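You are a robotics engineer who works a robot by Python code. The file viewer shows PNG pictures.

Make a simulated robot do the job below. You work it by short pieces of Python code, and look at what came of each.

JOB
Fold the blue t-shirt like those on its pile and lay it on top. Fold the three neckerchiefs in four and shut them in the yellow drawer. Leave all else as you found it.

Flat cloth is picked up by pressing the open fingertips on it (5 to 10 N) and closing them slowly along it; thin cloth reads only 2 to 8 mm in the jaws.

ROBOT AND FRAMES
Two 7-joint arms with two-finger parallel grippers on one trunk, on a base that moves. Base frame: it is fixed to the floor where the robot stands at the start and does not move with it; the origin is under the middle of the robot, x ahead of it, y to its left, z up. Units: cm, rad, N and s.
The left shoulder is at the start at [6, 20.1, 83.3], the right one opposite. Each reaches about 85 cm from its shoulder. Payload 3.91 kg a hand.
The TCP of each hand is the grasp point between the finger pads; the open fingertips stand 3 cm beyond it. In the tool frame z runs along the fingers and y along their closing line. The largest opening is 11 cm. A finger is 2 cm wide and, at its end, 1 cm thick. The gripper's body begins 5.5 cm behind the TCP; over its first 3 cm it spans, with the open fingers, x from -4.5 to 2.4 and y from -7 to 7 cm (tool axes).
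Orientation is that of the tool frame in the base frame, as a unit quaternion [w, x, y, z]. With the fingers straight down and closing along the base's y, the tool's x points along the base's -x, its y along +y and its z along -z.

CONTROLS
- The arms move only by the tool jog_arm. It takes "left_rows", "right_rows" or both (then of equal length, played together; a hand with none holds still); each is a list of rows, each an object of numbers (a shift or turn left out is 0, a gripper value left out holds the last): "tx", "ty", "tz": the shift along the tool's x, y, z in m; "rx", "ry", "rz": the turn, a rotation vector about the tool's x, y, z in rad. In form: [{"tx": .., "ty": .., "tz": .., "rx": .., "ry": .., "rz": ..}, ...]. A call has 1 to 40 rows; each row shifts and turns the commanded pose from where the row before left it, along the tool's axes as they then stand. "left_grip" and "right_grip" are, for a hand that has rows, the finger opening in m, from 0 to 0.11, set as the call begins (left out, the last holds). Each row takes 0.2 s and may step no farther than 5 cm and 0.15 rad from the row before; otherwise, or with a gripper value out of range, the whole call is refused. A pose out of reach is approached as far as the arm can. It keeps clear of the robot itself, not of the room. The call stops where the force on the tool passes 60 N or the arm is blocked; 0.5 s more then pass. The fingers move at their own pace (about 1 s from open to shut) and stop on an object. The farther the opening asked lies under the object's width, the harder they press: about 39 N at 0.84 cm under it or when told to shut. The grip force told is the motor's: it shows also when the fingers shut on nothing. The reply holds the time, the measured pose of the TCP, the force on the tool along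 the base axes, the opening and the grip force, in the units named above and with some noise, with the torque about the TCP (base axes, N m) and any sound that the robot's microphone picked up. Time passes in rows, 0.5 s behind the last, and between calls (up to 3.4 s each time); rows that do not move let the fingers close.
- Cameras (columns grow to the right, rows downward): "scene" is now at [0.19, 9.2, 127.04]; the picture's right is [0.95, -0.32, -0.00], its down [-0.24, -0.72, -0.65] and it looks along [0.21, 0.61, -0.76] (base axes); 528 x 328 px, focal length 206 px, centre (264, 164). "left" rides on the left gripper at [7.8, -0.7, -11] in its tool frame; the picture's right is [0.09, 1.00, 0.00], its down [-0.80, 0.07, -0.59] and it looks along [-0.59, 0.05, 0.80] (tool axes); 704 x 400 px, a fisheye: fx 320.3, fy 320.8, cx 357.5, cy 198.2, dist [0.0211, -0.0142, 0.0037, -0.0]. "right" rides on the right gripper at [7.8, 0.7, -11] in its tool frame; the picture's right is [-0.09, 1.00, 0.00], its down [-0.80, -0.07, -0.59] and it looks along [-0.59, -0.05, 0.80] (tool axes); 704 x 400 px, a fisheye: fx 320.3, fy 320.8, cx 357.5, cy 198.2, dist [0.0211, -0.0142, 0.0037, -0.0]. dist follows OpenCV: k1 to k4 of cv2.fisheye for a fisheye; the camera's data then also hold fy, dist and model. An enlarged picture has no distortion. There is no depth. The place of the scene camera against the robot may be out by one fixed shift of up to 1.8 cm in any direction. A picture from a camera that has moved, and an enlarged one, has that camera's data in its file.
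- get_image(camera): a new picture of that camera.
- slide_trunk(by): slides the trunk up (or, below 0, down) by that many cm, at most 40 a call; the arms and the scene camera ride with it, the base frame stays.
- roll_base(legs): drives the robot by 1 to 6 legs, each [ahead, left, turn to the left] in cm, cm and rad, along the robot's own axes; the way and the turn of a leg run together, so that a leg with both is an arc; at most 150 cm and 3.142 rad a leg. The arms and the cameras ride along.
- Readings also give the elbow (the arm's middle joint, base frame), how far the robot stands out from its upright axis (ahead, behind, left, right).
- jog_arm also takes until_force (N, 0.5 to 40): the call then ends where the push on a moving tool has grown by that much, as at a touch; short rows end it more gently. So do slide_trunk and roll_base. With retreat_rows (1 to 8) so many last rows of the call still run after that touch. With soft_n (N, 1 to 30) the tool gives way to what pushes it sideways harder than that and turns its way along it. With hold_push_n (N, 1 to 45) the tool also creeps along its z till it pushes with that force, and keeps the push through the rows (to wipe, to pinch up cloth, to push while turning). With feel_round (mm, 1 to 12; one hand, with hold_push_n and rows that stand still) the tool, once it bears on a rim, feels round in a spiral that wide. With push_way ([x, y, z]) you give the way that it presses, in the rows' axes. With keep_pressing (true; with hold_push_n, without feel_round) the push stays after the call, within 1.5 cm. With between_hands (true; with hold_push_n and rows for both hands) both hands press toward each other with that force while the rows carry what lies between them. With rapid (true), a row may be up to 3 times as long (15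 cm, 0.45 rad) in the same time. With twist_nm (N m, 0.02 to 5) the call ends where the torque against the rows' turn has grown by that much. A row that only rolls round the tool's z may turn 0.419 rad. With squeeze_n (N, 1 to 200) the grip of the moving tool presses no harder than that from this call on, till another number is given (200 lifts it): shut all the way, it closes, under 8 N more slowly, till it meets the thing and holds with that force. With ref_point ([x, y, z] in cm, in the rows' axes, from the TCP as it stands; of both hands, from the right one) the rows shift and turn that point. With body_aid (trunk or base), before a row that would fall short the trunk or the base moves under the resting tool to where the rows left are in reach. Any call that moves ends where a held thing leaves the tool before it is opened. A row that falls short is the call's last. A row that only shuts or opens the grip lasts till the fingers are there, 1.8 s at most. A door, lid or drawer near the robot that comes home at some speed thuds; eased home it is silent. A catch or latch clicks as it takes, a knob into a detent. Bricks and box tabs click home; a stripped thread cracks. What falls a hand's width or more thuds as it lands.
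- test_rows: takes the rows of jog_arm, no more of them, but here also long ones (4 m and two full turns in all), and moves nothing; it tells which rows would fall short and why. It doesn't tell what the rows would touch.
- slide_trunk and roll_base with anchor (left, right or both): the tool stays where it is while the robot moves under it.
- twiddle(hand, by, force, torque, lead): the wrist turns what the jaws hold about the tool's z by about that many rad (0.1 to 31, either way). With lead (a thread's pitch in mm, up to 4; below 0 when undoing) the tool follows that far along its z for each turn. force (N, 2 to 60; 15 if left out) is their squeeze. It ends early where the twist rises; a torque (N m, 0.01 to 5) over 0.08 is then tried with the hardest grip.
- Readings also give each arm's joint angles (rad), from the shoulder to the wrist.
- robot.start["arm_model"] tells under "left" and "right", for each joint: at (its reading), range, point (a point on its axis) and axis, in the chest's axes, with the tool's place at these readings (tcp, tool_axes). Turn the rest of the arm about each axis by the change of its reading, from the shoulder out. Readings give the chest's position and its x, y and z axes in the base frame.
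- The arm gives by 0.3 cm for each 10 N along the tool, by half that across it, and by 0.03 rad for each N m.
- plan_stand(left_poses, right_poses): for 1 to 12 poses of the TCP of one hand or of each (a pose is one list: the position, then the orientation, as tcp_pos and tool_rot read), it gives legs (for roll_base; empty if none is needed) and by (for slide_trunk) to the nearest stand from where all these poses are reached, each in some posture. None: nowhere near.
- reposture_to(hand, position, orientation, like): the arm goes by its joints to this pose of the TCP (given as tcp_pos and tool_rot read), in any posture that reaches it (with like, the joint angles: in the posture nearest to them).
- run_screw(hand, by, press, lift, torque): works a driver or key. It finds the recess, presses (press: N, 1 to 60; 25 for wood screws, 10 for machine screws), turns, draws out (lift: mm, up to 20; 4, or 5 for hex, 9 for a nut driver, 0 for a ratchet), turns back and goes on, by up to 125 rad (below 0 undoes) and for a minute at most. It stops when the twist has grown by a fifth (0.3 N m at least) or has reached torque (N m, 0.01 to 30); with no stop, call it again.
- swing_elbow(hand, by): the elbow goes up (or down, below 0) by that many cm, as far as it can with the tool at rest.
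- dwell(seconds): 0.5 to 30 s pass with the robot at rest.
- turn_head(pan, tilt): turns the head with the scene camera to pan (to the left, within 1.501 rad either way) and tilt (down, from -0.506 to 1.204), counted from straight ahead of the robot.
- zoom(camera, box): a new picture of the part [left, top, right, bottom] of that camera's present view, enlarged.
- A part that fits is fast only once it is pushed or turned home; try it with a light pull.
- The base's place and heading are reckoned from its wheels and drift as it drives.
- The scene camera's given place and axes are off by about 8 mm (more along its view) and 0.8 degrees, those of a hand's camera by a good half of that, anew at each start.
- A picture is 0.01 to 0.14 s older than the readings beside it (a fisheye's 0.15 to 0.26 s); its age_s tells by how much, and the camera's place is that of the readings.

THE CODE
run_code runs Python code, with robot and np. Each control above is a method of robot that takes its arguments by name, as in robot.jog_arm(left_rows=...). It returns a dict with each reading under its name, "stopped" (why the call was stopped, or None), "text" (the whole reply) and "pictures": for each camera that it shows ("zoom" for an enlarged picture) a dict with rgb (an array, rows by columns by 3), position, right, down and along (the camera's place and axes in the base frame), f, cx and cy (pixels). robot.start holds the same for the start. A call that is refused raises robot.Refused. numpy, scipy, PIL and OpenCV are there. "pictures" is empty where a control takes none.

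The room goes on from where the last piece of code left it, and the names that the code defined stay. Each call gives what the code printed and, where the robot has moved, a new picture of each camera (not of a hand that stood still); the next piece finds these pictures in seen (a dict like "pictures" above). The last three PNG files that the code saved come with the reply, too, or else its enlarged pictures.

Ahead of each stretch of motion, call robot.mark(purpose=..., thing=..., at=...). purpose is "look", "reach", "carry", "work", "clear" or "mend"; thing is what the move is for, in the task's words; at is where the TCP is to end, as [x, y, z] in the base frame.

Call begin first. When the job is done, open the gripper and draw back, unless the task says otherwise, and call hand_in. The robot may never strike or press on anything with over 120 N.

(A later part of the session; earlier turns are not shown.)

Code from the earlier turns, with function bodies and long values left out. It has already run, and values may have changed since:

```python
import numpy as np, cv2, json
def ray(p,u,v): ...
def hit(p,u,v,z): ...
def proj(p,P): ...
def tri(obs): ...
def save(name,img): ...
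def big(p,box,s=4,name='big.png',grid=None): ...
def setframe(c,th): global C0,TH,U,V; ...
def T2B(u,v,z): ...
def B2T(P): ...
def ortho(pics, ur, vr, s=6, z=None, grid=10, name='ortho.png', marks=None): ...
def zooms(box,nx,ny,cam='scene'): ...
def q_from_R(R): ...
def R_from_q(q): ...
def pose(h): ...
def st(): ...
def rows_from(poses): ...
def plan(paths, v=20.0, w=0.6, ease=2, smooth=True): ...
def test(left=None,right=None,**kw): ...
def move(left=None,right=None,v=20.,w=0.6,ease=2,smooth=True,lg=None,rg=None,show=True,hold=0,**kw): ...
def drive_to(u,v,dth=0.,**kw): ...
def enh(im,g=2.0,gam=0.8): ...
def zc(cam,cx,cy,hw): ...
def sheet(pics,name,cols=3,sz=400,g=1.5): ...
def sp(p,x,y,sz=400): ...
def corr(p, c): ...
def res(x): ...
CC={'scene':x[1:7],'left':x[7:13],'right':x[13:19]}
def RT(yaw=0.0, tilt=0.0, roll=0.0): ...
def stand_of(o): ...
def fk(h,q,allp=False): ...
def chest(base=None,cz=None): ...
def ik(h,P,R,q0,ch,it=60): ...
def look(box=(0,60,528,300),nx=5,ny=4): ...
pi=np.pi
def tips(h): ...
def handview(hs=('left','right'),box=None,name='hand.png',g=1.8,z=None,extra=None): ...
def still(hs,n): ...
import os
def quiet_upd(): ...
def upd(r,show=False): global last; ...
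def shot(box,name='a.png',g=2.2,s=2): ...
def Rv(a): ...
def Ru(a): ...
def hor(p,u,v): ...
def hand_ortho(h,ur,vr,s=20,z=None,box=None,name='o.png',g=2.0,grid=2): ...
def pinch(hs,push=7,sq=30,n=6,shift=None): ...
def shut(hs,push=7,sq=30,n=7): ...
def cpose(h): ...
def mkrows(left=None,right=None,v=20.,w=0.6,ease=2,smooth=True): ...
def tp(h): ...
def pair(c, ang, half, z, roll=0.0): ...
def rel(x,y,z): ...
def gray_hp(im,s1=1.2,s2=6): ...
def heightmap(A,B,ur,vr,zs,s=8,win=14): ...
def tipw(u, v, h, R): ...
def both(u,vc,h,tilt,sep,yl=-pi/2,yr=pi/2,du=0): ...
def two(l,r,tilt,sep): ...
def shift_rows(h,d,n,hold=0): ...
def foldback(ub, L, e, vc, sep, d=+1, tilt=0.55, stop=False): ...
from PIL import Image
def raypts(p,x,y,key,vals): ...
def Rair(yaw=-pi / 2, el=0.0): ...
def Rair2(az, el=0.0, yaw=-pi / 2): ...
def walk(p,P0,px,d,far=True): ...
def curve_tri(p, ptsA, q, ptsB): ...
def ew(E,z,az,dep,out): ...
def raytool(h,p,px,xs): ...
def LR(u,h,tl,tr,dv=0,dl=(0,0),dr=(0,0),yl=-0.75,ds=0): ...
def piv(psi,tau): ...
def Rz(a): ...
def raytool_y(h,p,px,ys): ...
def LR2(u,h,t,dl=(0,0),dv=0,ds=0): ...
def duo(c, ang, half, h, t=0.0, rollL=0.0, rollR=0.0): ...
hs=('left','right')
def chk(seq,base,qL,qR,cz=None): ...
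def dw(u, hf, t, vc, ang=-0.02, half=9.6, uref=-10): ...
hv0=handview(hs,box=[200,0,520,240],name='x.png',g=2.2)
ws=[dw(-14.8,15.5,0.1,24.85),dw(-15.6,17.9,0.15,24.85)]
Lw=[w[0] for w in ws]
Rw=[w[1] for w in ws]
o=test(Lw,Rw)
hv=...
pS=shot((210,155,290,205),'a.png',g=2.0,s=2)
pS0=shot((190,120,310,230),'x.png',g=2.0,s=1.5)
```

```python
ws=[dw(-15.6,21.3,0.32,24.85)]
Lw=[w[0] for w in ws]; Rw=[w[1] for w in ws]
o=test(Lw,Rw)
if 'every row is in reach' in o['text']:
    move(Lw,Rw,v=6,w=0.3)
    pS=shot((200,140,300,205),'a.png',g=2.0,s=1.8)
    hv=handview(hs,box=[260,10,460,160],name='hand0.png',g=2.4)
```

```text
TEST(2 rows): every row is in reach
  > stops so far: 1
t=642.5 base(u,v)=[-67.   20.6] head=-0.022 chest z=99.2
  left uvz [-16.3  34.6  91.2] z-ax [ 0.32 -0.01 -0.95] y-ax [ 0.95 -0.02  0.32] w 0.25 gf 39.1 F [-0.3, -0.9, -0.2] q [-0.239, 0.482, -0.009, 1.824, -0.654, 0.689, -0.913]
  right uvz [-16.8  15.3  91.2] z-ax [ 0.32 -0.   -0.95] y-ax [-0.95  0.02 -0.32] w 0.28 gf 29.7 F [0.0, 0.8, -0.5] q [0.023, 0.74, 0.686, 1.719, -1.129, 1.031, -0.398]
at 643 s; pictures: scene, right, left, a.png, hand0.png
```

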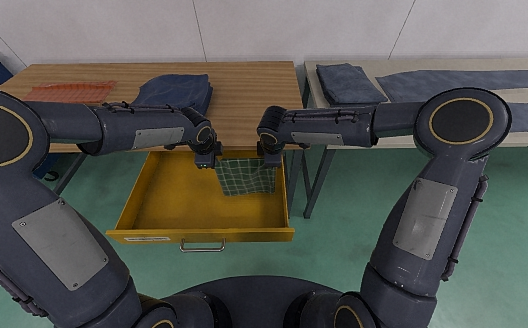

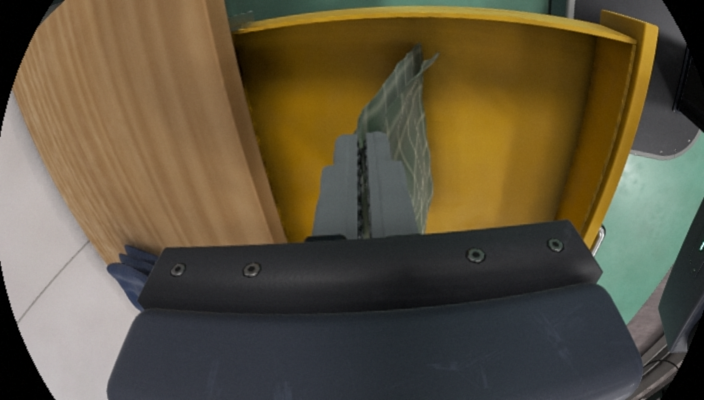

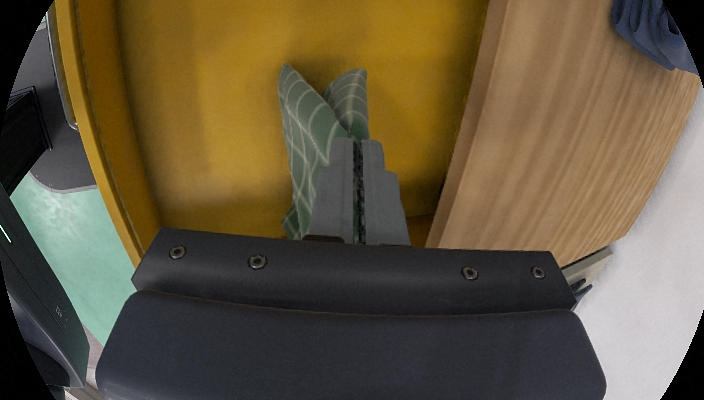

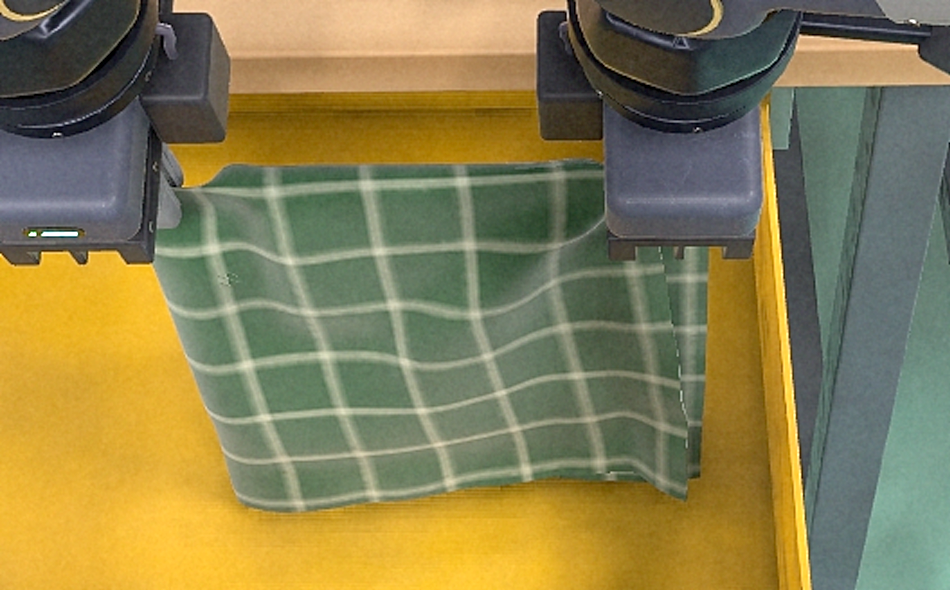

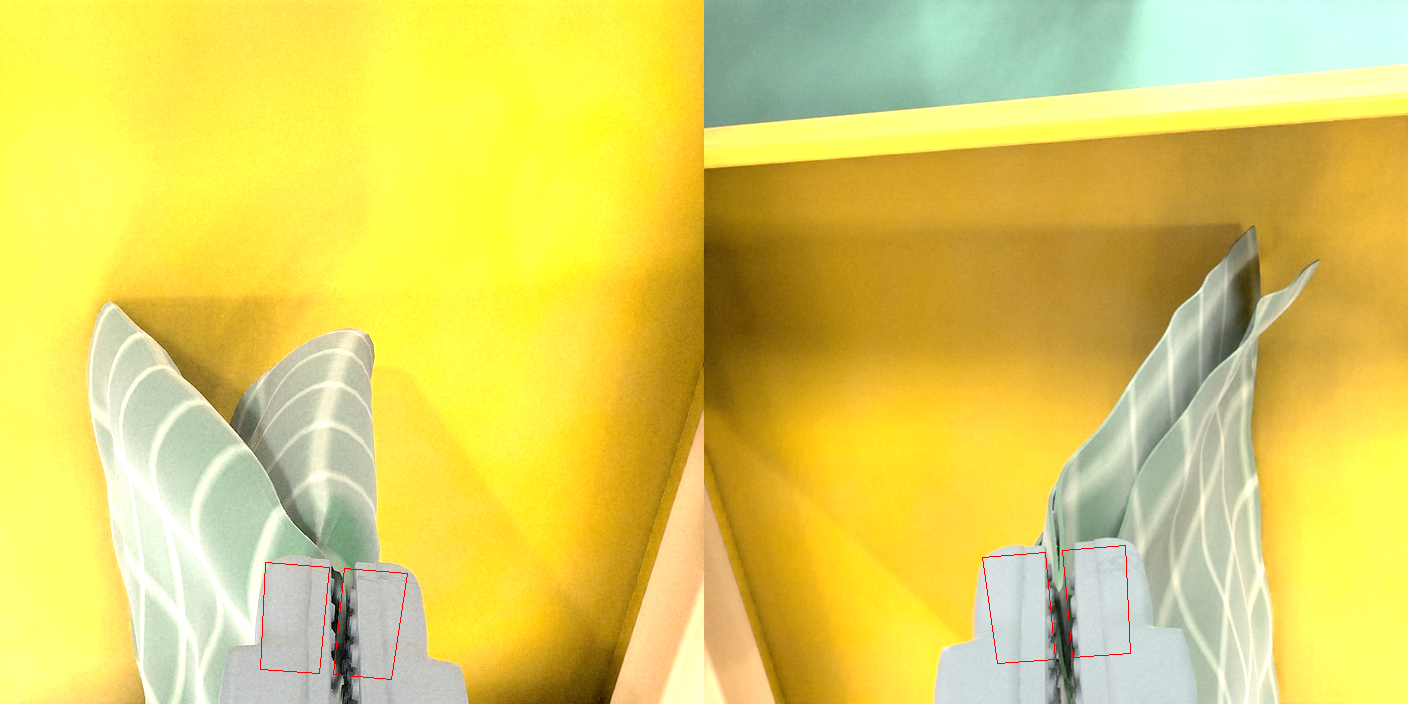

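```python
for nm,obs in dict(tube=[(hv['left'],110,302),(pS,247/1.8,508/1.8)],Rout=[(hv['right'],1319-704,261),(pS,688/1.8,500/1.8)],Rin=[(hv['right'],1254-704,227),(pS,701/1.8,478/1.8)],Rmid=[(hv['right'],1262-704,300),(pS,687/1.8,425/1.8)]).items():
    X,e=tri(obs); print(nm,B2T(X).round(2),np.round(e,2))
print('splay',raypts(hv['left'],360,332,'z',[68.5,69.5,70.5]))
print([ (B2T(pose(h)[0]+3*pose(h)[1][:,2])).round(2) for h in hs])
```

```text
tube [-16.09  34.46  66.05] [0.17 0.17]
Rout [-17.9   14.29  68.51] [0.06 0.06]
Rin [-15.67  13.52  66.66] [0.02 0.02]
Rmid [-16.8   14.37  72.98] [0.13 0.13]
splay [array([-7.9, 33.9, 68.5]), array([-8.2, 34.2, 69.5]), array([-8.6, 34.5, 70.5])]
[array([-15.37,  34.53,  88.35]), array([-15.81,  15.34,  88.3 ])]
at 643 s; pictures: none, as the robot has not moved
```

```python
def simchain(rows,L=20.4,N=10,mu=0.35,tau=0.1,damp=0.8,kb=0.0005,flare=0.,T=None,floor=0.,trace=False):
    # rows: list of (u,hf) at 0.2 s
    rows=np.array(rows,float); ts=np.arange(len(rows))*0.2; dt=0.001; l=L/N
    X=np.c_[np.full(N+1,rows[0,0]),rows[0,1]-l*np.arange(N+1)]; Vv=np.zeros_like(X); h1=rows[0].copy(); h2=rows[0].copy()
    first=None; T=T or ts[-1]+0.6; tr=[]
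    ev=np.arange(0,N,2); od=np.arange(1,N,2); w=np.ones(N+1); w[0]=0
    for k in range(int(T/dt)):
        t=k*dt; c=np.array([np.interp(t,ts,rows[:,0]),np.interp(t,ts,rows[:,1])])
        h1+=(c-h1)*dt/tau; h2+=(h1-h2)*dt/(tau*0.6)
        Vv[:,1]-=981*dt; Vv*=1-damp*dt; P=X+Vv*dt; P[0]=h2
        lap=P[:-2]+P[2:]-2*P[1:-1]; P[1:-1]+=2*kb*lap; P[:-2]-=kb*lap; P[2:]-=kb*lap; P[0]=h2
        for it in range(3):
            for idx in (ev,od):
                d=P[idx+1]-P[idx]; n=np.linalg.norm(d,axis=1,keepdims=True); cc=d*(1-l/n); ws_=(w[idx]+w[idx+1])[:,None]
                P[idx]+=cc*w[idx][:,None]/ws_; P[idx+1]-=cc*w[idx+1][:,None]/ws_
        pen=np.maximum(floor-P[:,1],0); m=pen>0
        if m.any():
            if first is None:
                d=P[-1]-P[-3]; first=(round(t,2),round(float(np.arctan2(d[0],-d[1])),2),round(P[-1,0],1),h2.round(1))
            P[m,1]=floor; dx=P[m,0]-X[m,0]; P[m,0]-=np.clip(dx,-mu*pen[m],mu*pen[m])
        Vv=(P-X)/dt; X=P
    return first,X
A=[(-15.6,21.3),(-11.2,22.2),(-6.6,22.2),(-10.8,20.4),(-14.5,17.3),(-17.2,14.2),(-19.6,11.2),(-22,8.3),(-24,5.9),(-25.7,3.9),(-27,2.3),(-27.8,1.4)]
B=[(-15.6,21.3),(-13.2,22.2),(-9.6,22.2),(-5.4,22.2),(-9.4,20.2),(-13,17.1),(-16,13.9),(-18.6,11),(-21,8.3),(-23,5.9),(-24.7,3.9),(-26,2.3),(-26.8,1.4)]
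for nm,rows in (('A',A),('B',B)):
    for tau in (0.05,0.1,0.15):
        for L in (19.8,20.8):
            f,X=simchain(rows,L=L,tau=tau); print(nm,tau,L,f,'end tip',X[-1].round(1),'mono',bool((np.diff(X[:,0])>0).all()))
```

```text
A 0.05 19.8 (0.79, 0.52, np.float64(-6.7), array([-12.9,  18.6])) end tip [-14.2   0. ] mono False
A 0.05 20.8 (0.78, 0.67, np.float64(-4.7), array([-12.6,  18.9])) end tip [-7.5  0. ] mono True
A 0.1 19.8 (0.84, 0.38, np.float64(-6.9), array([-12.3,  19. ])) end tip [-13.5   0. ] mono False
A 0.1 20.8 (0.81, 0.52, np.float64(-4.7), array([-11.8,  19.4])) end tip [-11.1   0. ] mono False
A 0.15 19.8 (0.88, 0.27, np.float64(-7.7), array([-12. ,  19.3])) end tip [-11.6   0. ] mono False
A 0.15 20.8 (0.83, 0.4, np.float64(-5.3), array([-11.3,  19.9])) end tip [-10.5   0. ] mono False
B 0.05 19.8 (0.96, 0.46, np.float64(-5.5), array([-10.9,  18.9])) end tip [-10.8   0. ] mono False
B 0.05 20.8 (0.94, 0.63, np.float64(-3.5), array([-10.4,  19.3])) end tip [-9.6  0. ] mono False
B 0.1 19.8 (1.01, 0.32, np.float64(-5.9), array([-10.4,  19.2])) end tip [-10.4   0. ] mono False
B 0.1 20.8 (0.97, 0.46, np.float64(-3.7), array([-9.7, 19.8])) end tip [-8.5  0. ] mono False
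B 0.15 19.8 (1.05, 0.22, np.float64(-6.7), array([-10.2,  19.5])) end tip [-10.7   0. ] mono False
B 0.15 20.8 (0.99, 0.33, np.float64(-4.5), array([-9.4, 20.2])) end tip [-7.5  0. ] mono True
at 643 s; pictures: none, as the robot has not moved
```

```python
def tail(p,end=(-27.5,1.4),n=8):
    p=np.array(p,float); e=np.array(end,float); s=np.cumsum(np.linspace(1,0.45,n)); s/=s[-1]
    return [tuple(p+(e-p)*x) for x in s]
C=[(-15.6,21.3),(-13.2,22.2),(-9.4,22.2),(-5.4,22.2),(-8.6,19.6),(-11.6,16.4)]; C+=tail(C[-1],(-26.5,1.4))
D=[(-15.6,21.3),(-13.2,22.0),(-10.2,22.0),(-7.2,22.0),(-4.6,22.0),(-7.6,19.9),(-10.6,17.1)]; D+=tail(D[-1],(-26.5,1.4),9)
E=[(-4.6,21.8),(-8.6,19.6),(-11.8,16.6)]; E+=tail(E[-1],(-26.5,1.4),8)
for nm,rows in (('B',B),('C',C),('D',D),('E',E)):
    for tau,kb in ((0.06,0.003),(0.12,0.003),(0.12,0.02)):
        for L in (19.8,20.8):
            f,X=simchain(rows,L=L,tau=tau,kb=kb); print(nm,tau,kb,L,f[:3],'u:',X[::2,0].round(1),X[-2,0].round(1))
```

```text
B 0.06 0.003 19.8 (0.96, 0.38, np.float64(-5.5)) u: [-26.8 -24.2 -20.3 -16.3 -12.4  -8.4] -10.4
B 0.06 0.003 20.8 (0.93, 0.48, np.float64(-3.3)) u: [-26.8 -22.8 -18.7 -14.5 -10.4  -6.2] -8.3
B 0.12 0.003 19.8 (1.02, 0.24, np.float64(-6.2)) u: [-26.8 -23.  -19.1 -15.1 -11.2  -7.2] -9.2
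B 0.12 0.003 20.8 (0.97, 0.35, np.float64(-4.0)) u: [-26.8 -22.8 -18.7 -14.5 -10.3  -6.2] -8.3
B 0.12 0.02 19.8 (1.02, 0.23, np.float64(-6.3)) u: [-26.8 -22.9 -19.  -15.  -11.1  -7.1] -9.1
B 0.12 0.02 20.8 (0.96, 0.26, np.float64(-4.1)) u: [-26.8 -22.7 -18.6 -14.4 -10.3  -6.1] -8.2
C 0.06 0.003 19.8 (0.94, 0.42, np.float64(-3.7)) u: [-26.5 -22.7 -18.8 -14.8 -10.9  -6.9] -8.9
C 0.06 0.003 20.8 (0.89, 0.49, np.float64(-1.8)) u: [-26.5 -22.5 -18.4 -14.2 -10.1  -5.9] -8.0
C 0.12 0.003 19.8 (0.99, 0.29, np.float64(-4.6)) u: [-26.5 -22.7 -18.8 -14.8 -10.9  -6.9] -8.9
C 0.12 0.003 20.8 (0.93, 0.33, np.float64(-3.0)) u: [-26.5 -22.5 -18.4 -14.2 -10.   -5.9] -8.0
C 0.12 0.02 19.8 (0.98, 0.22, np.float64(-4.8)) u: [-26.5 -22.6 -18.7 -14.7 -10.8  -6.8] -8.8
C 0.12 0.02 20.8 (0.92, 0.25, np.float64(-3.2)) u: [-26.5 -22.4 -18.3 -14.1 -10.   -5.8] -7.9
D 0.06 0.003 19.8 (1.12, 0.25, np.float64(-4.7)) u: [-26.5 -22.7 -18.8 -14.8 -10.9  -6.9] -8.9
D 0.06 0.003 20.8 (1.03, 0.2, np.float64(-3.5)) u: [-26.5 -22.5 -18.4 -14.2 -10.1  -5.9] -8.0
D 0.12 0.003 19.8 (1.19, 0.15, np.float64(-5.4)) u: [-26.5 -22.7 -18.8 -14.8 -10.9  -6.9] -8.9
D 0.12 0.003 20.8 (1.09, 0.18, np.float64(-4.1)) u: [-26.5 -22.5 -18.4 -14.2 -10.   -5.9] -8.0
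D 0.12 0.02 19.8 (1.18, 0.12, np.float64(-5.5)) u: [-26.5 -22.6 -18.7 -14.7 -10.8  -6.8] -8.8
D 0.12 0.02 20.8 (1.09, 0.14, np.float64(-4.2)) u: [-26.5 -22.4 -18.3 -14.1 -10.   -5.8] -7.9
E 0.06 0.003 19.8 (0.29, 0.27, np.float64(-5.1)) u: [-26.5 -22.7 -18.8 -14.8 -10.9  -6.9] -8.9
E 0.06 0.003 20.8 (0.19, 0.07, np.float64(-4.5)) u: [-26.5 -22.5 -18.4 -14.2 -10.1  -5.9] -8.0
E 0.12 0.003 19.8 (0.36, 0.17, np.float64(-5.6)) u: [-26.5 -22.7 -18.8 -14.8 -10.9  -6.9] -8.9
E 0.12 0.003 20.8 (0.26, 0.11, np.float64(-4.5)) u: [-26.5 -22.5 -18.4 -14.2 -10.   -5.9] -8.0
E 0.12 0.02 19.8 (0.36, 0.12, np.float64(-5.8)) u: [-26.5 -22.6 -18.7 -14.7 -10.8  -6.8] -8.8
E 0.12 0.02 20.8 (0.26, 0.12, np.float64(-4.5)) u: [-26.5 -22.4 -18.3 -14.1 -10.   -5.8] -7.9
at 643 s; pictures: none, as the robot has not moved
```

```python
def rowsfrom_ws(ws):
    return {'left_rows':rows_from([cpose('left')]+[w[0] for w in ws]),'right_rows':rows_from([cpose('right')]+[w[1] for w in ws])}
P=[(-13.2,22.2,0.31),(-9.4,22.3,0.3),(-5.4,22.3,0.29),(-8.6,19.6,0.27),(-11.6,16.4,0.24),(-14.2,13.7,0.21),(-16.5,11.4,0.18),(-18.2,9.7,0.16),(-19.2,8.7,0.15)]
ws=[dw(*s,24.85) for s in P]
rw=rowsfrom_ws(ws)
o=robot.test_rows(**rw); print(o['text'])
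if 'every row is in reach' in o['text']:
    robot.mark(purpose='carry',thing='green neckerchief',at=[float(x) for x in dw(-26.5,1.5,0.05,24.85)[0][0]])
    upd(robot.jog_arm(**rw),show=True)
    shot((190,120,310,230),'a.png',g=2.0,s=1.5)
    hv=handview(hs,box=[160,20,560,240],name='hand0.png',g=2.4)
```

```text
every row is in reach
  > stops so far: 1
t=645.5 base(u,v)=[-67.   20.6] head=-0.022 chest z=99.2
  left uvz [-19.5  34.7  78.7] z-ax [ 0.15 -0.   -0.99] y-ax [ 0.99 -0.02  0.15] w 0.25 gf 39.5 F [0.1, -0.7, 0.0] q [-0.19, 0.737, -0.082, 1.885, -0.682, 0.504, -0.869]
  right uvz [-19.9  15.5  78.7] z-ax [ 0.15 -0.01 -0.99] y-ax [-0.99  0.02 -0.15] w 0.28 gf 29.6 F [-0.2, 0.4, 0.3] q [0.042, 0.97, 0.567, 1.772, -1.227, 0.913, -0.297]
at 646 s; pictures: scene, right, left, a.png, hand0.png
```

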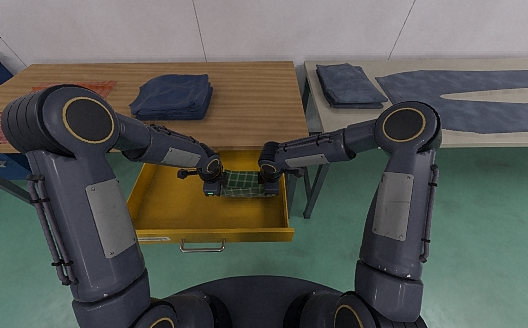

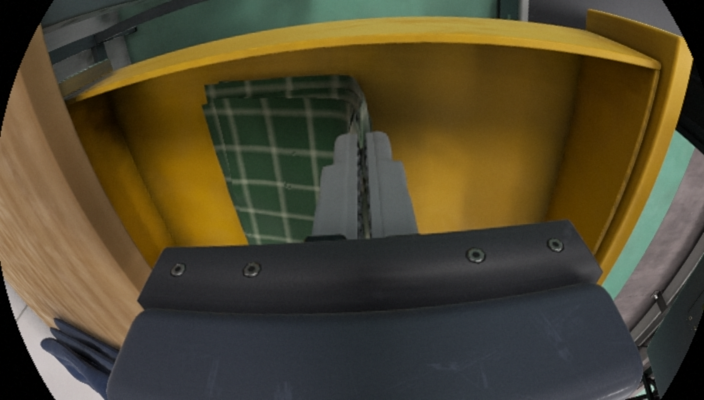

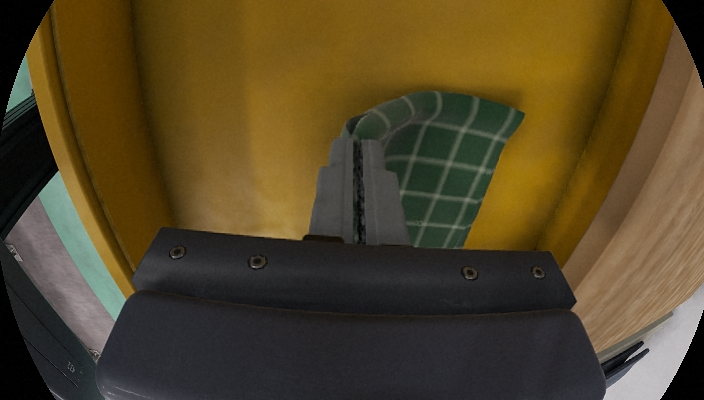

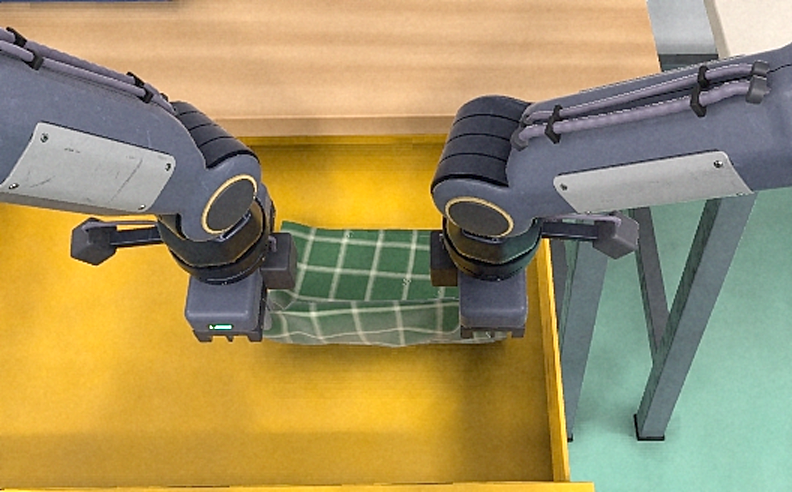

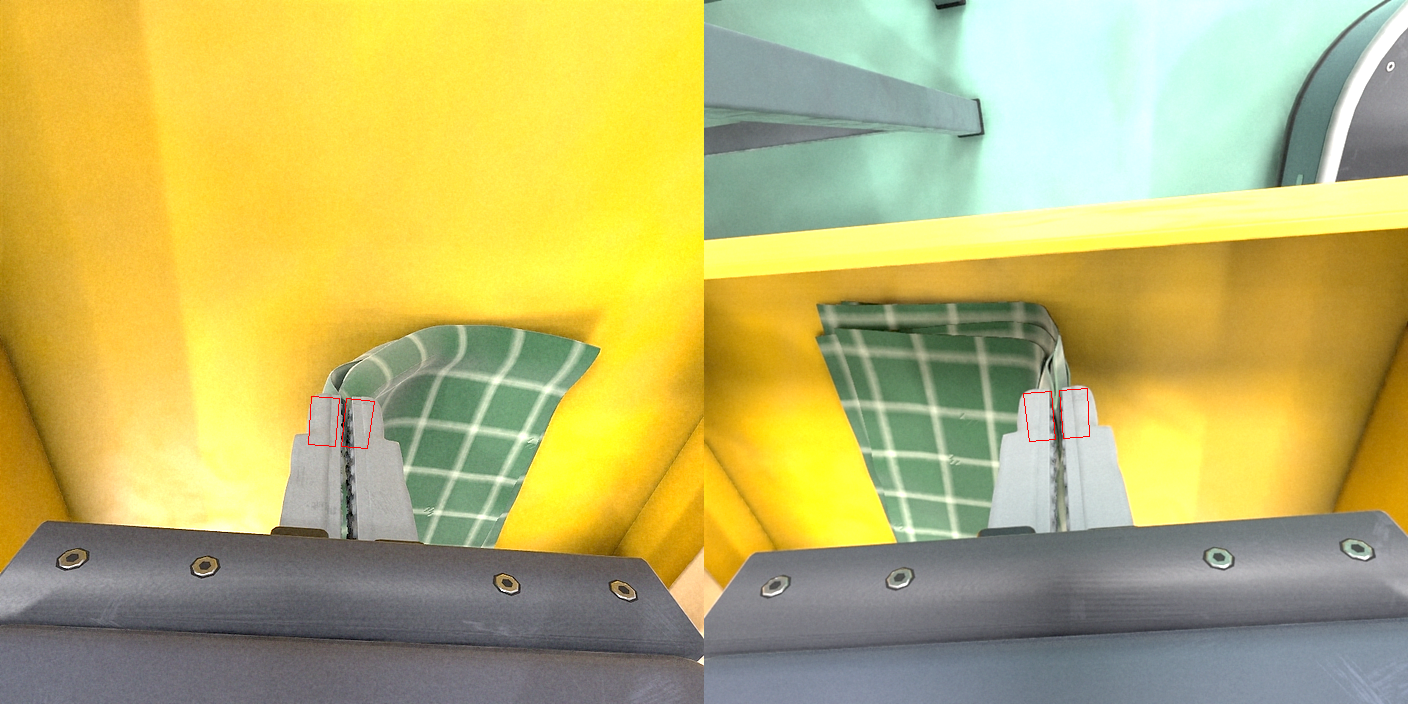

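```python
for nm,h,x,y in [('R low corner','right',818-704,304),('R top corner','right',817-704,337),('L top corner','left',600,349)]:
    print(nm,raypts(hv[h],x,y,'z',[67.2,68]))
ws=[dw(*s,24.85) for s in [(-23,4.9,0.11),(-25.3,2.4,0.07),(-26.3,1.4,0.05)]]
Lw=[w[0] for w in ws]; Rw=[w[1] for w in ws]
o=test(Lw,Rw)
if 'every row is in reach' in o['text']:
    move(Lw,Rw,v=8)
    shot((190,140,310,250),'a.png',g=2.0,s=1.5)
    hv=handview(hs,box=[110,10,610,240],name='hand0.png',g=2.4)
```

```text
R low corner [array([-5.1, 12.9, 67.2]), array([-5.7, 12.7, 68. ])]
R top corner [array([-4.2, 14.6, 67.2]), array([-4.8, 14.4, 68. ])]
L top corner [array([-2.3, 34.4, 67.2]), array([-3. , 34.7, 68. ])]
TEST(3 rows): every row is in reach
  > stops so far: 1
t=647.9 base(u,v)=[-67.   20.6] head=-0.022 chest z=99.2
  left uvz [-26.3  34.7  71.4] z-ax [ 0.05 -0.   -1.  ] y-ax [ 1.   -0.02  0.05] w 0.25 gf 39.2 F [0.8, -0.6, 2.2] q [-0.236, 0.888, -0.194, 2.026, -0.749, 0.298, -0.74]
  right uvz [-26.6  15.7  71.6] z-ax [ 0.05  0.   -1.  ] y-ax [-1.    0.02 -0.05] w 0.3 gf 30.8 F [1.1, 1.1, 6.7] q [0.021, 1.077, 0.464, 1.909, -1.335, 0.784, -0.108]
at 648 s; pictures: scene, right, left, a.png, hand0.png
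```

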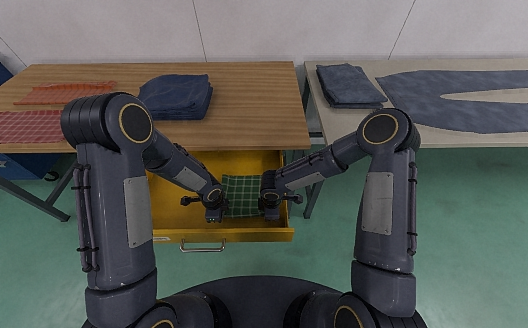

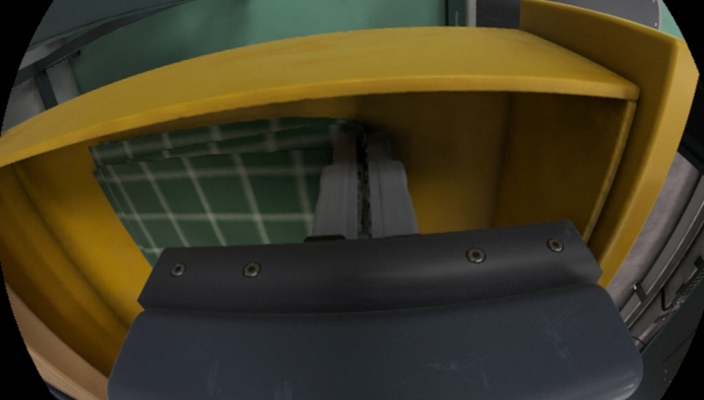

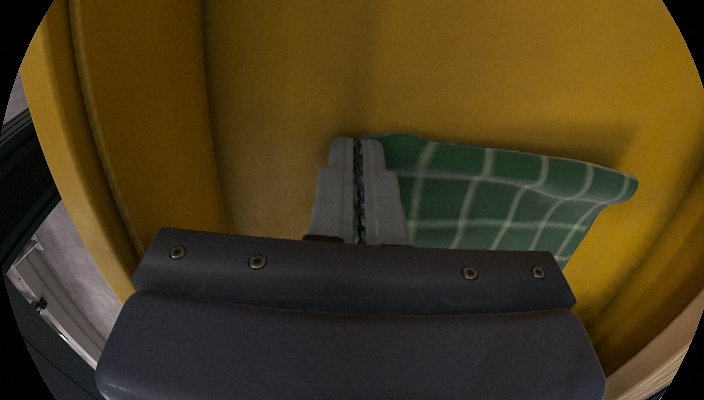

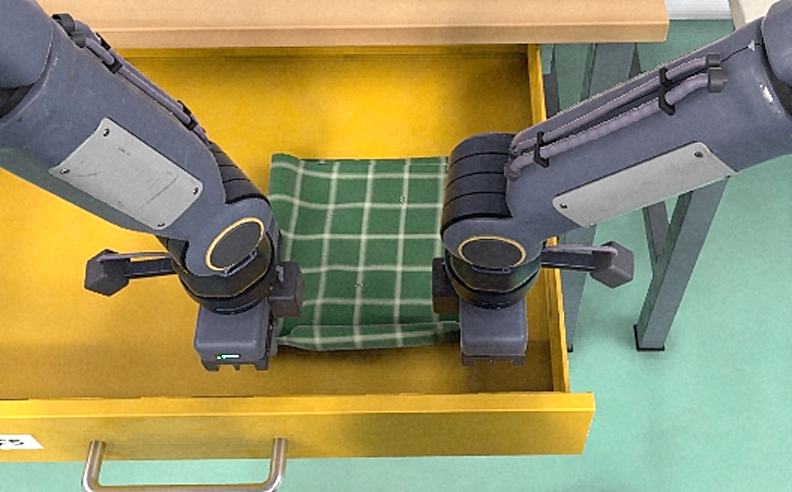

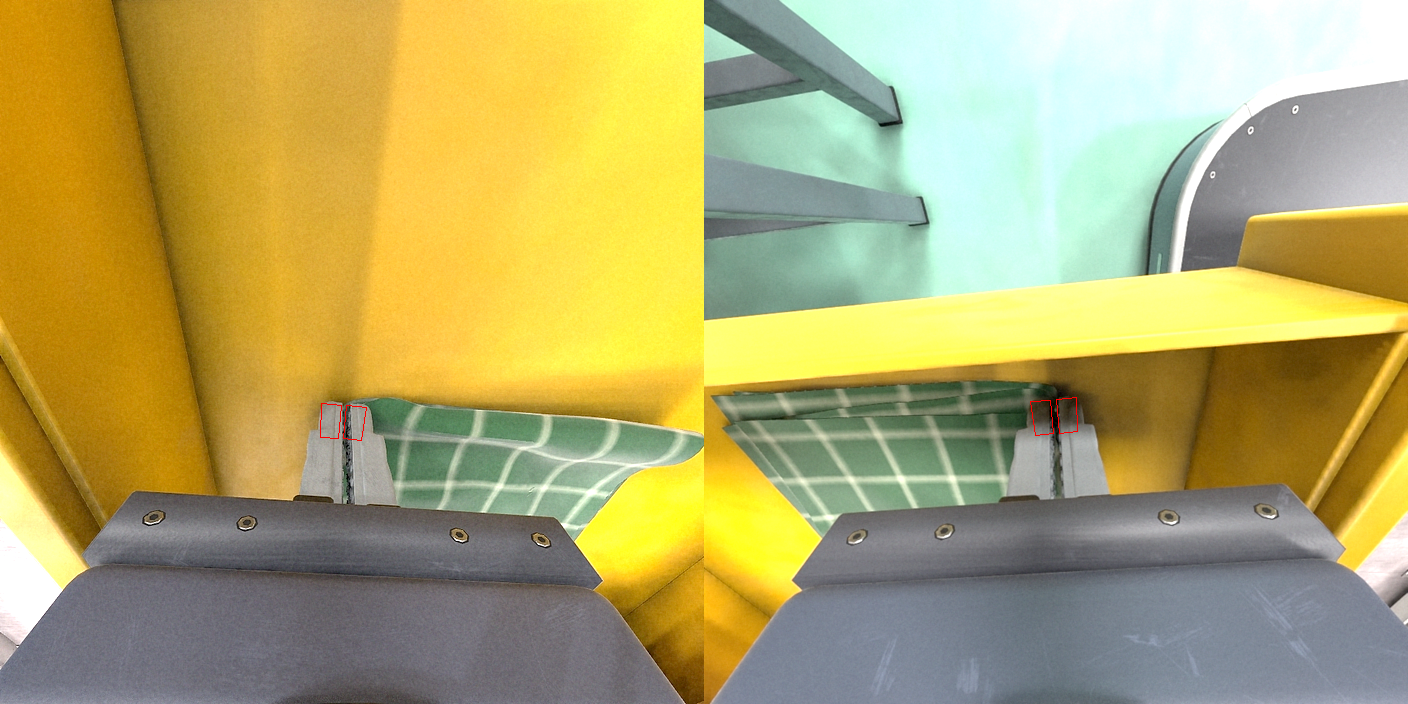

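```python
ZF=68.05
robot.mark(purpose='clear',thing='green neckerchief',at=[float(x) for x in dw(-24,14,0.0,24.85)[0][0]])
P=[(-26.4,1.0,0.05),(-26.6,1.25,0.04),(-27.3,1.3,0.03),(-28.2,1.35,0.02),(-28.8,1.7,0.01),(-29.0,2.8,0),(-28.6,5.2,0),(-27.4,8.2,0),(-25.6,11.2,0),(-24.4,13.0,0),(-24,13.6,0)]
ws=[dw(*s,24.85) for s in P]; rw=rowsfrom_ws(ws)
o=robot.test_rows(**rw); print(o['text'])
if 'every row is in reach' in o['text']:
    upd(robot.jog_arm(**rw,left_grip=0.025,right_grip=0.025),show=True)
    shot((190,140,310,250),'a.png',g=2.0,s=1.5)
    hv=handview(hs,box=[160,10,560,240],name='hand0.png',g=2.4)
```

```text
every row is in reach
  > stops so far: 1
t=651.1 base(u,v)=[-67.   20.6] head=-0.022 chest z=99.2
  left uvz [-23.7  34.7  84.5] z-ax [-0.    0.01 -1.  ] y-ax [ 1.   -0.02 -0.  ] w 2.45 gf 0.1 F [0.3, -0.3, 0.3] q [-0.157, 0.576, 0.042, 1.904, -0.527, 0.805, -0.979]
  right uvz [-24.2  15.5  84.8] z-ax [-0.01  0.   -1.  ] y-ax [-1.    0.02  0.01] w 2.5 gf 0.0 F [0.2, 0.3, 0.1] q [0.082, 0.852, 0.712, 1.794, -0.958, 1.103, -0.435]
at 651 s; pictures: scene, right, left, a.png, hand0.png
```

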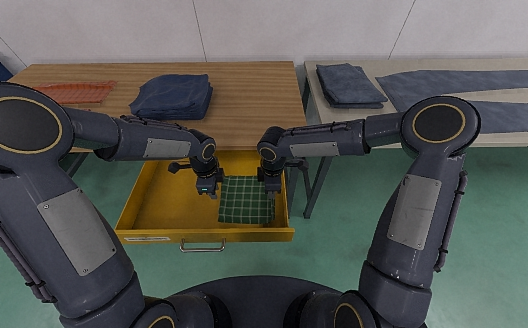

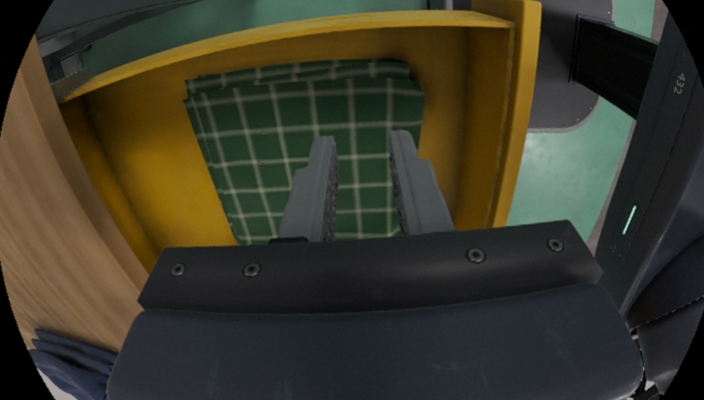

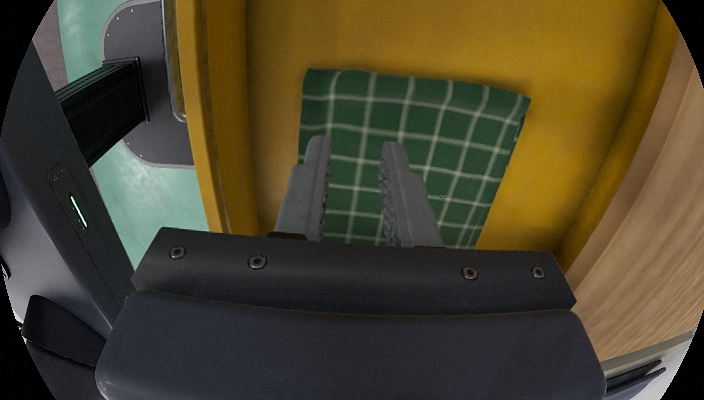

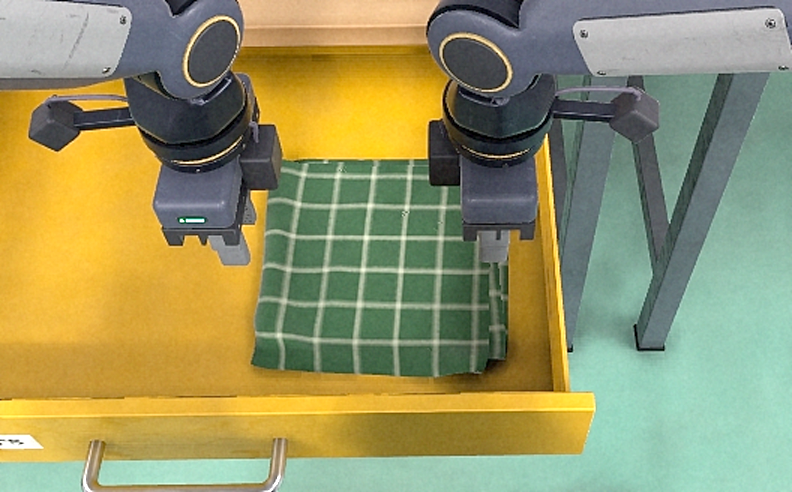

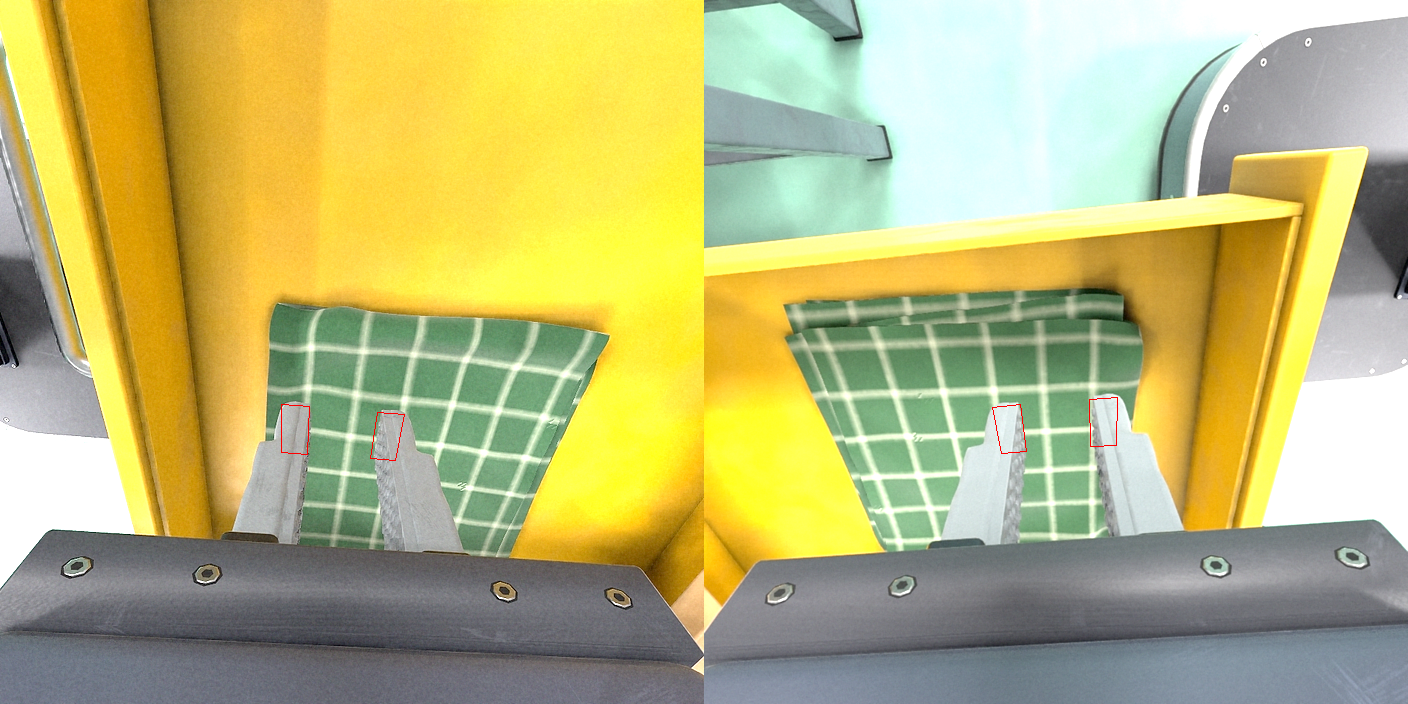

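```python
r=upd(robot.slide_trunk(by=14),show=True)
zs=look((0,70,200,190),4,3)
o=ortho(zs,(-10,65),(85,160),s=10,name='o2.png',grid=10)
```

```text
> stops so far: 1
t=653.4 base(u,v)=[-67.   20.6] head=-0.022 chest z=113.2
  left uvz [-23.7  34.8  98.4] z-ax [-0.    0.01 -1.  ] y-ax [ 1.   -0.02 -0.  ] w 2.45 gf 0.0 F [0.2, -0.3, 0.4] q [-0.157, 0.578, 0.037, 1.906, -0.527, 0.801, -0.981]
  right uvz [-24.2  15.5  98.7] z-ax [-0.01  0.   -1.  ] y-ax [-1.    0.02  0.01] w 2.5 gf 0.1 F [0.0, 0.1, 0.2] q [0.086, 0.855, 0.717, 1.798, -0.963, 1.105, -0.429]
at 653 s; pictures: scene, right, left, o2.png
```

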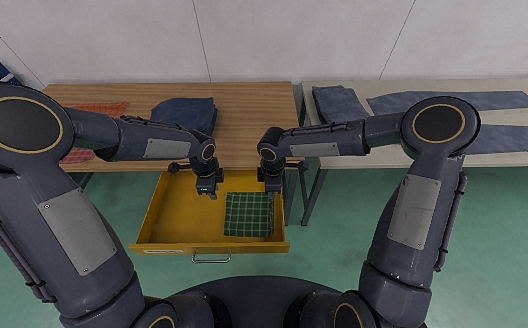

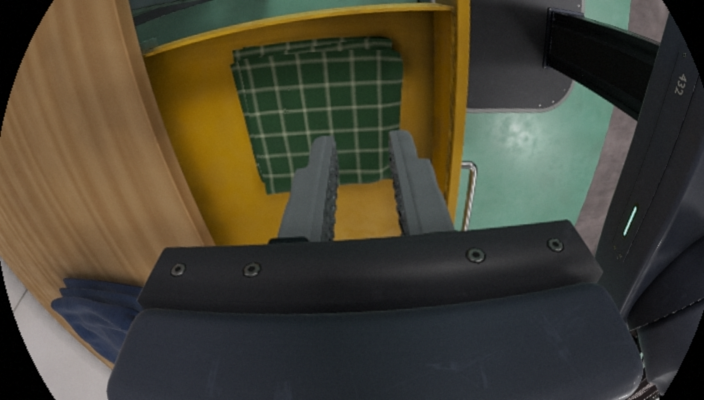

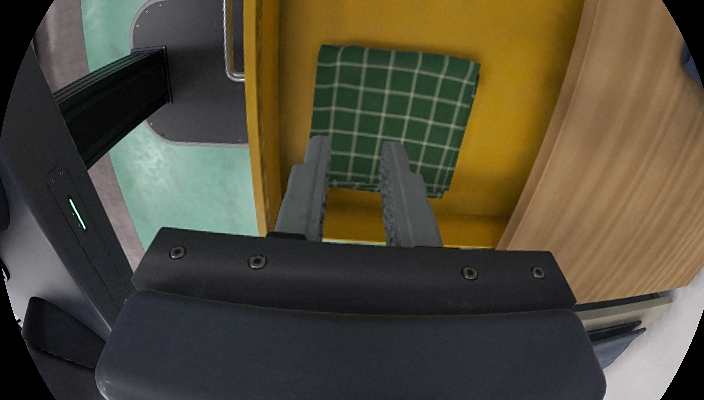

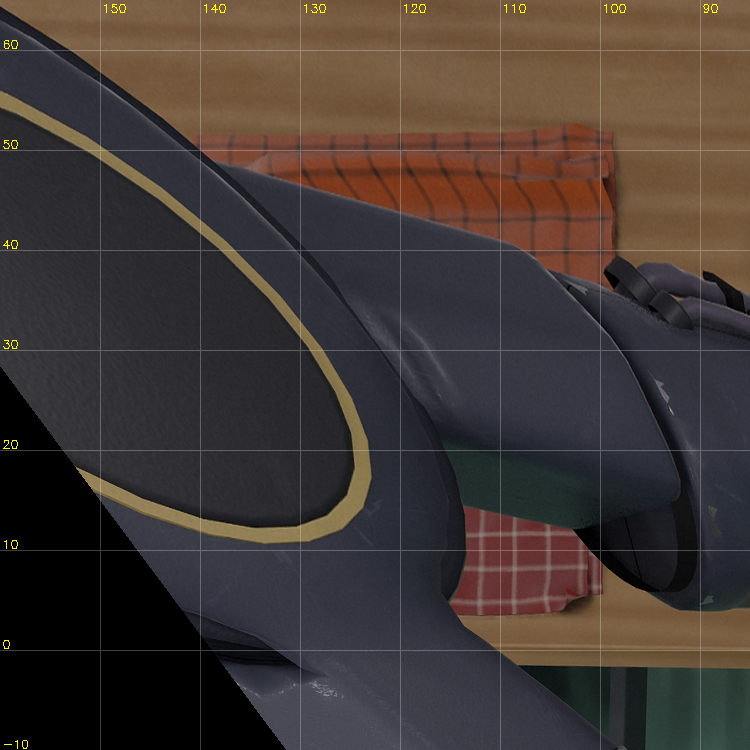

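```python
robot.mark(purpose='reach',thing='red neckerchief',at=[float(x) for x in T2B(25.5,121.7,83.2)])
ws=[duo((-24+11*s,25.1-0.4*s),(1-s)*(pi/2)-0.02,9.6,15.4-2.4*s) for s in np.linspace(0,1,7)[1:]]
Lw=[w[0] for w in ws]; Rw=[w[1] for w in ws]
o=test(Lw,Rw)
if 'every row is in reach' in o['text']:
    r=move(Lw,Rw,v=18,w=0.7,lg=6,rg=6)
    if not r['stopped']:
        drive_to(-39,117.3,-0.022)
        iL=hand_ortho('left',(12,34),(105,138),s=22,z=80.2,name='o.png')
        iR=hand_ortho('right',(-4,18),(105,138),s=22,z=80.2,name='o.png')
        save('h.png',np.hstack([iL,iR]))
```

```text
TEST(14 rows): every row is in reach
  > stops so far: 1
t=656.8 base(u,v)=[-67.   20.6] head=-0.022 chest z=113.2
  left uvz [-3.4 24.4 96.2] z-ax [-0. -0. -1.] y-ax [-0.02 -1.    0.  ] w 5.95 gf 0.1 F [0.2, -0.3, 0.5] q [-0.119, 1.227, 0.382, 0.833, -0.726, 1.302, -2.601]
  right uvz [-22.6  24.9  96.2] z-ax [-0. -0. -1.] y-ax [ 0.02  1.   -0.  ] w 6.0 gf 0.2 F [0.0, 0.2, 0.3] q [-0.316, 0.981, 0.391, 1.576, -0.763, 0.997, 1.117]
leg [25.907 97.277 -0.   ]
  > stops so far: 1
t=662.1 base(u,v)=[-38.7 118.7] head=-0.033 chest z=113.2
  left uvz [ 24.9 121.5  96.2] z-ax [-0. -0. -1.] y-ax [-0.03 -1.    0.  ] w 5.95 gf 0.0 F [0.1, -0.1, 0.4] q [-0.117, 1.227, 0.382, 0.834, -0.726, 1.3, -2.599]
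  right uvz [  5.6 122.2  96.2] z-ax [-0. -0. -1.] y-ax [ 0.03  1.   -0.  ] w 6.0 gf 0.0 F [0.0, 0.5, 0.3] q [-0.316, 0.981, 0.393, 1.576, -0.763, 0.997, 1.117]
at 662 s; pictures: scene, right, left, h.png
```

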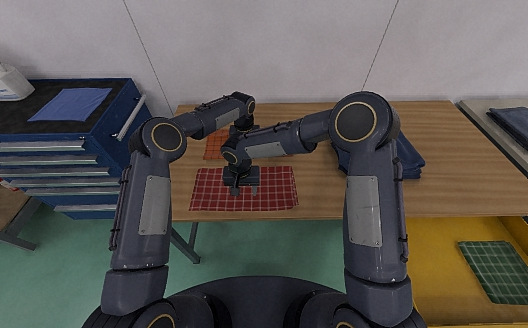

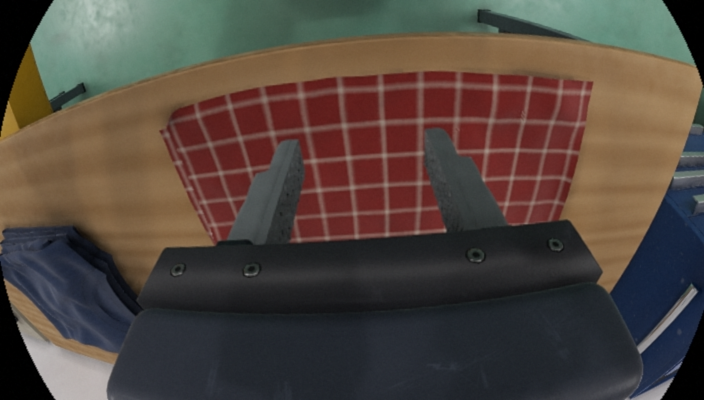

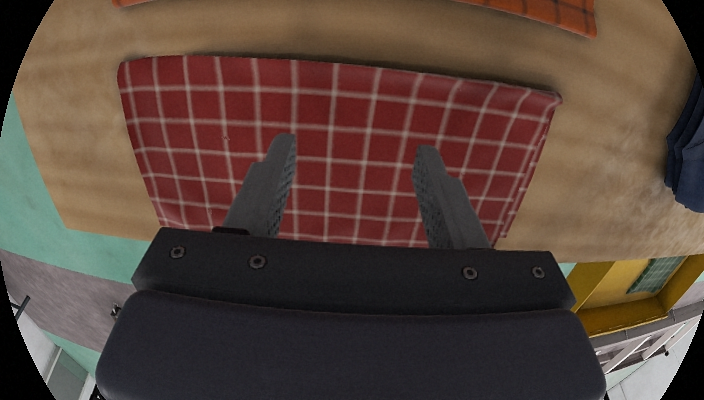

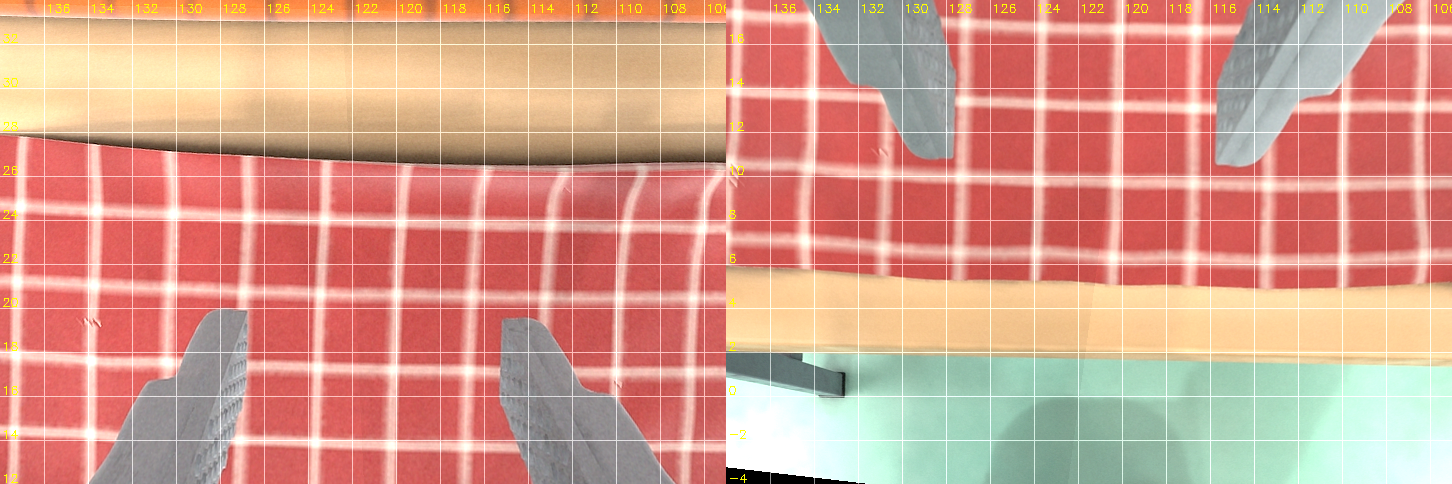

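```python
def wide(h,ur,vr,s=14,z=80.2,g=1.7,grid=5):
    zs=[corr(robot.zoom(camera=h,box=b)['pictures']['zoom'],CC[h]) for b in ([70,0,330,260],[230,0,490,260],[390,0,650,260])]
    ortho(zs,ur,vr,s=s,grid=grid,z=z,name='o.png'); im=enh(np.array(Image.open('o.png')),g); os.remove('o.png'); return im
a=wide('left',(10,32),(96,150),s=24); b=wide('right',(0,22),(96,150),s=24)
save('h.png',np.vstack([a,b]))
zs=look((180,150,320,225),4,2)
o=ortho(zs,(0,32),(96,150),s=24,name='o2.png',grid=5)
```

```text
at 662 s; pictures: h.png, o2.png
```

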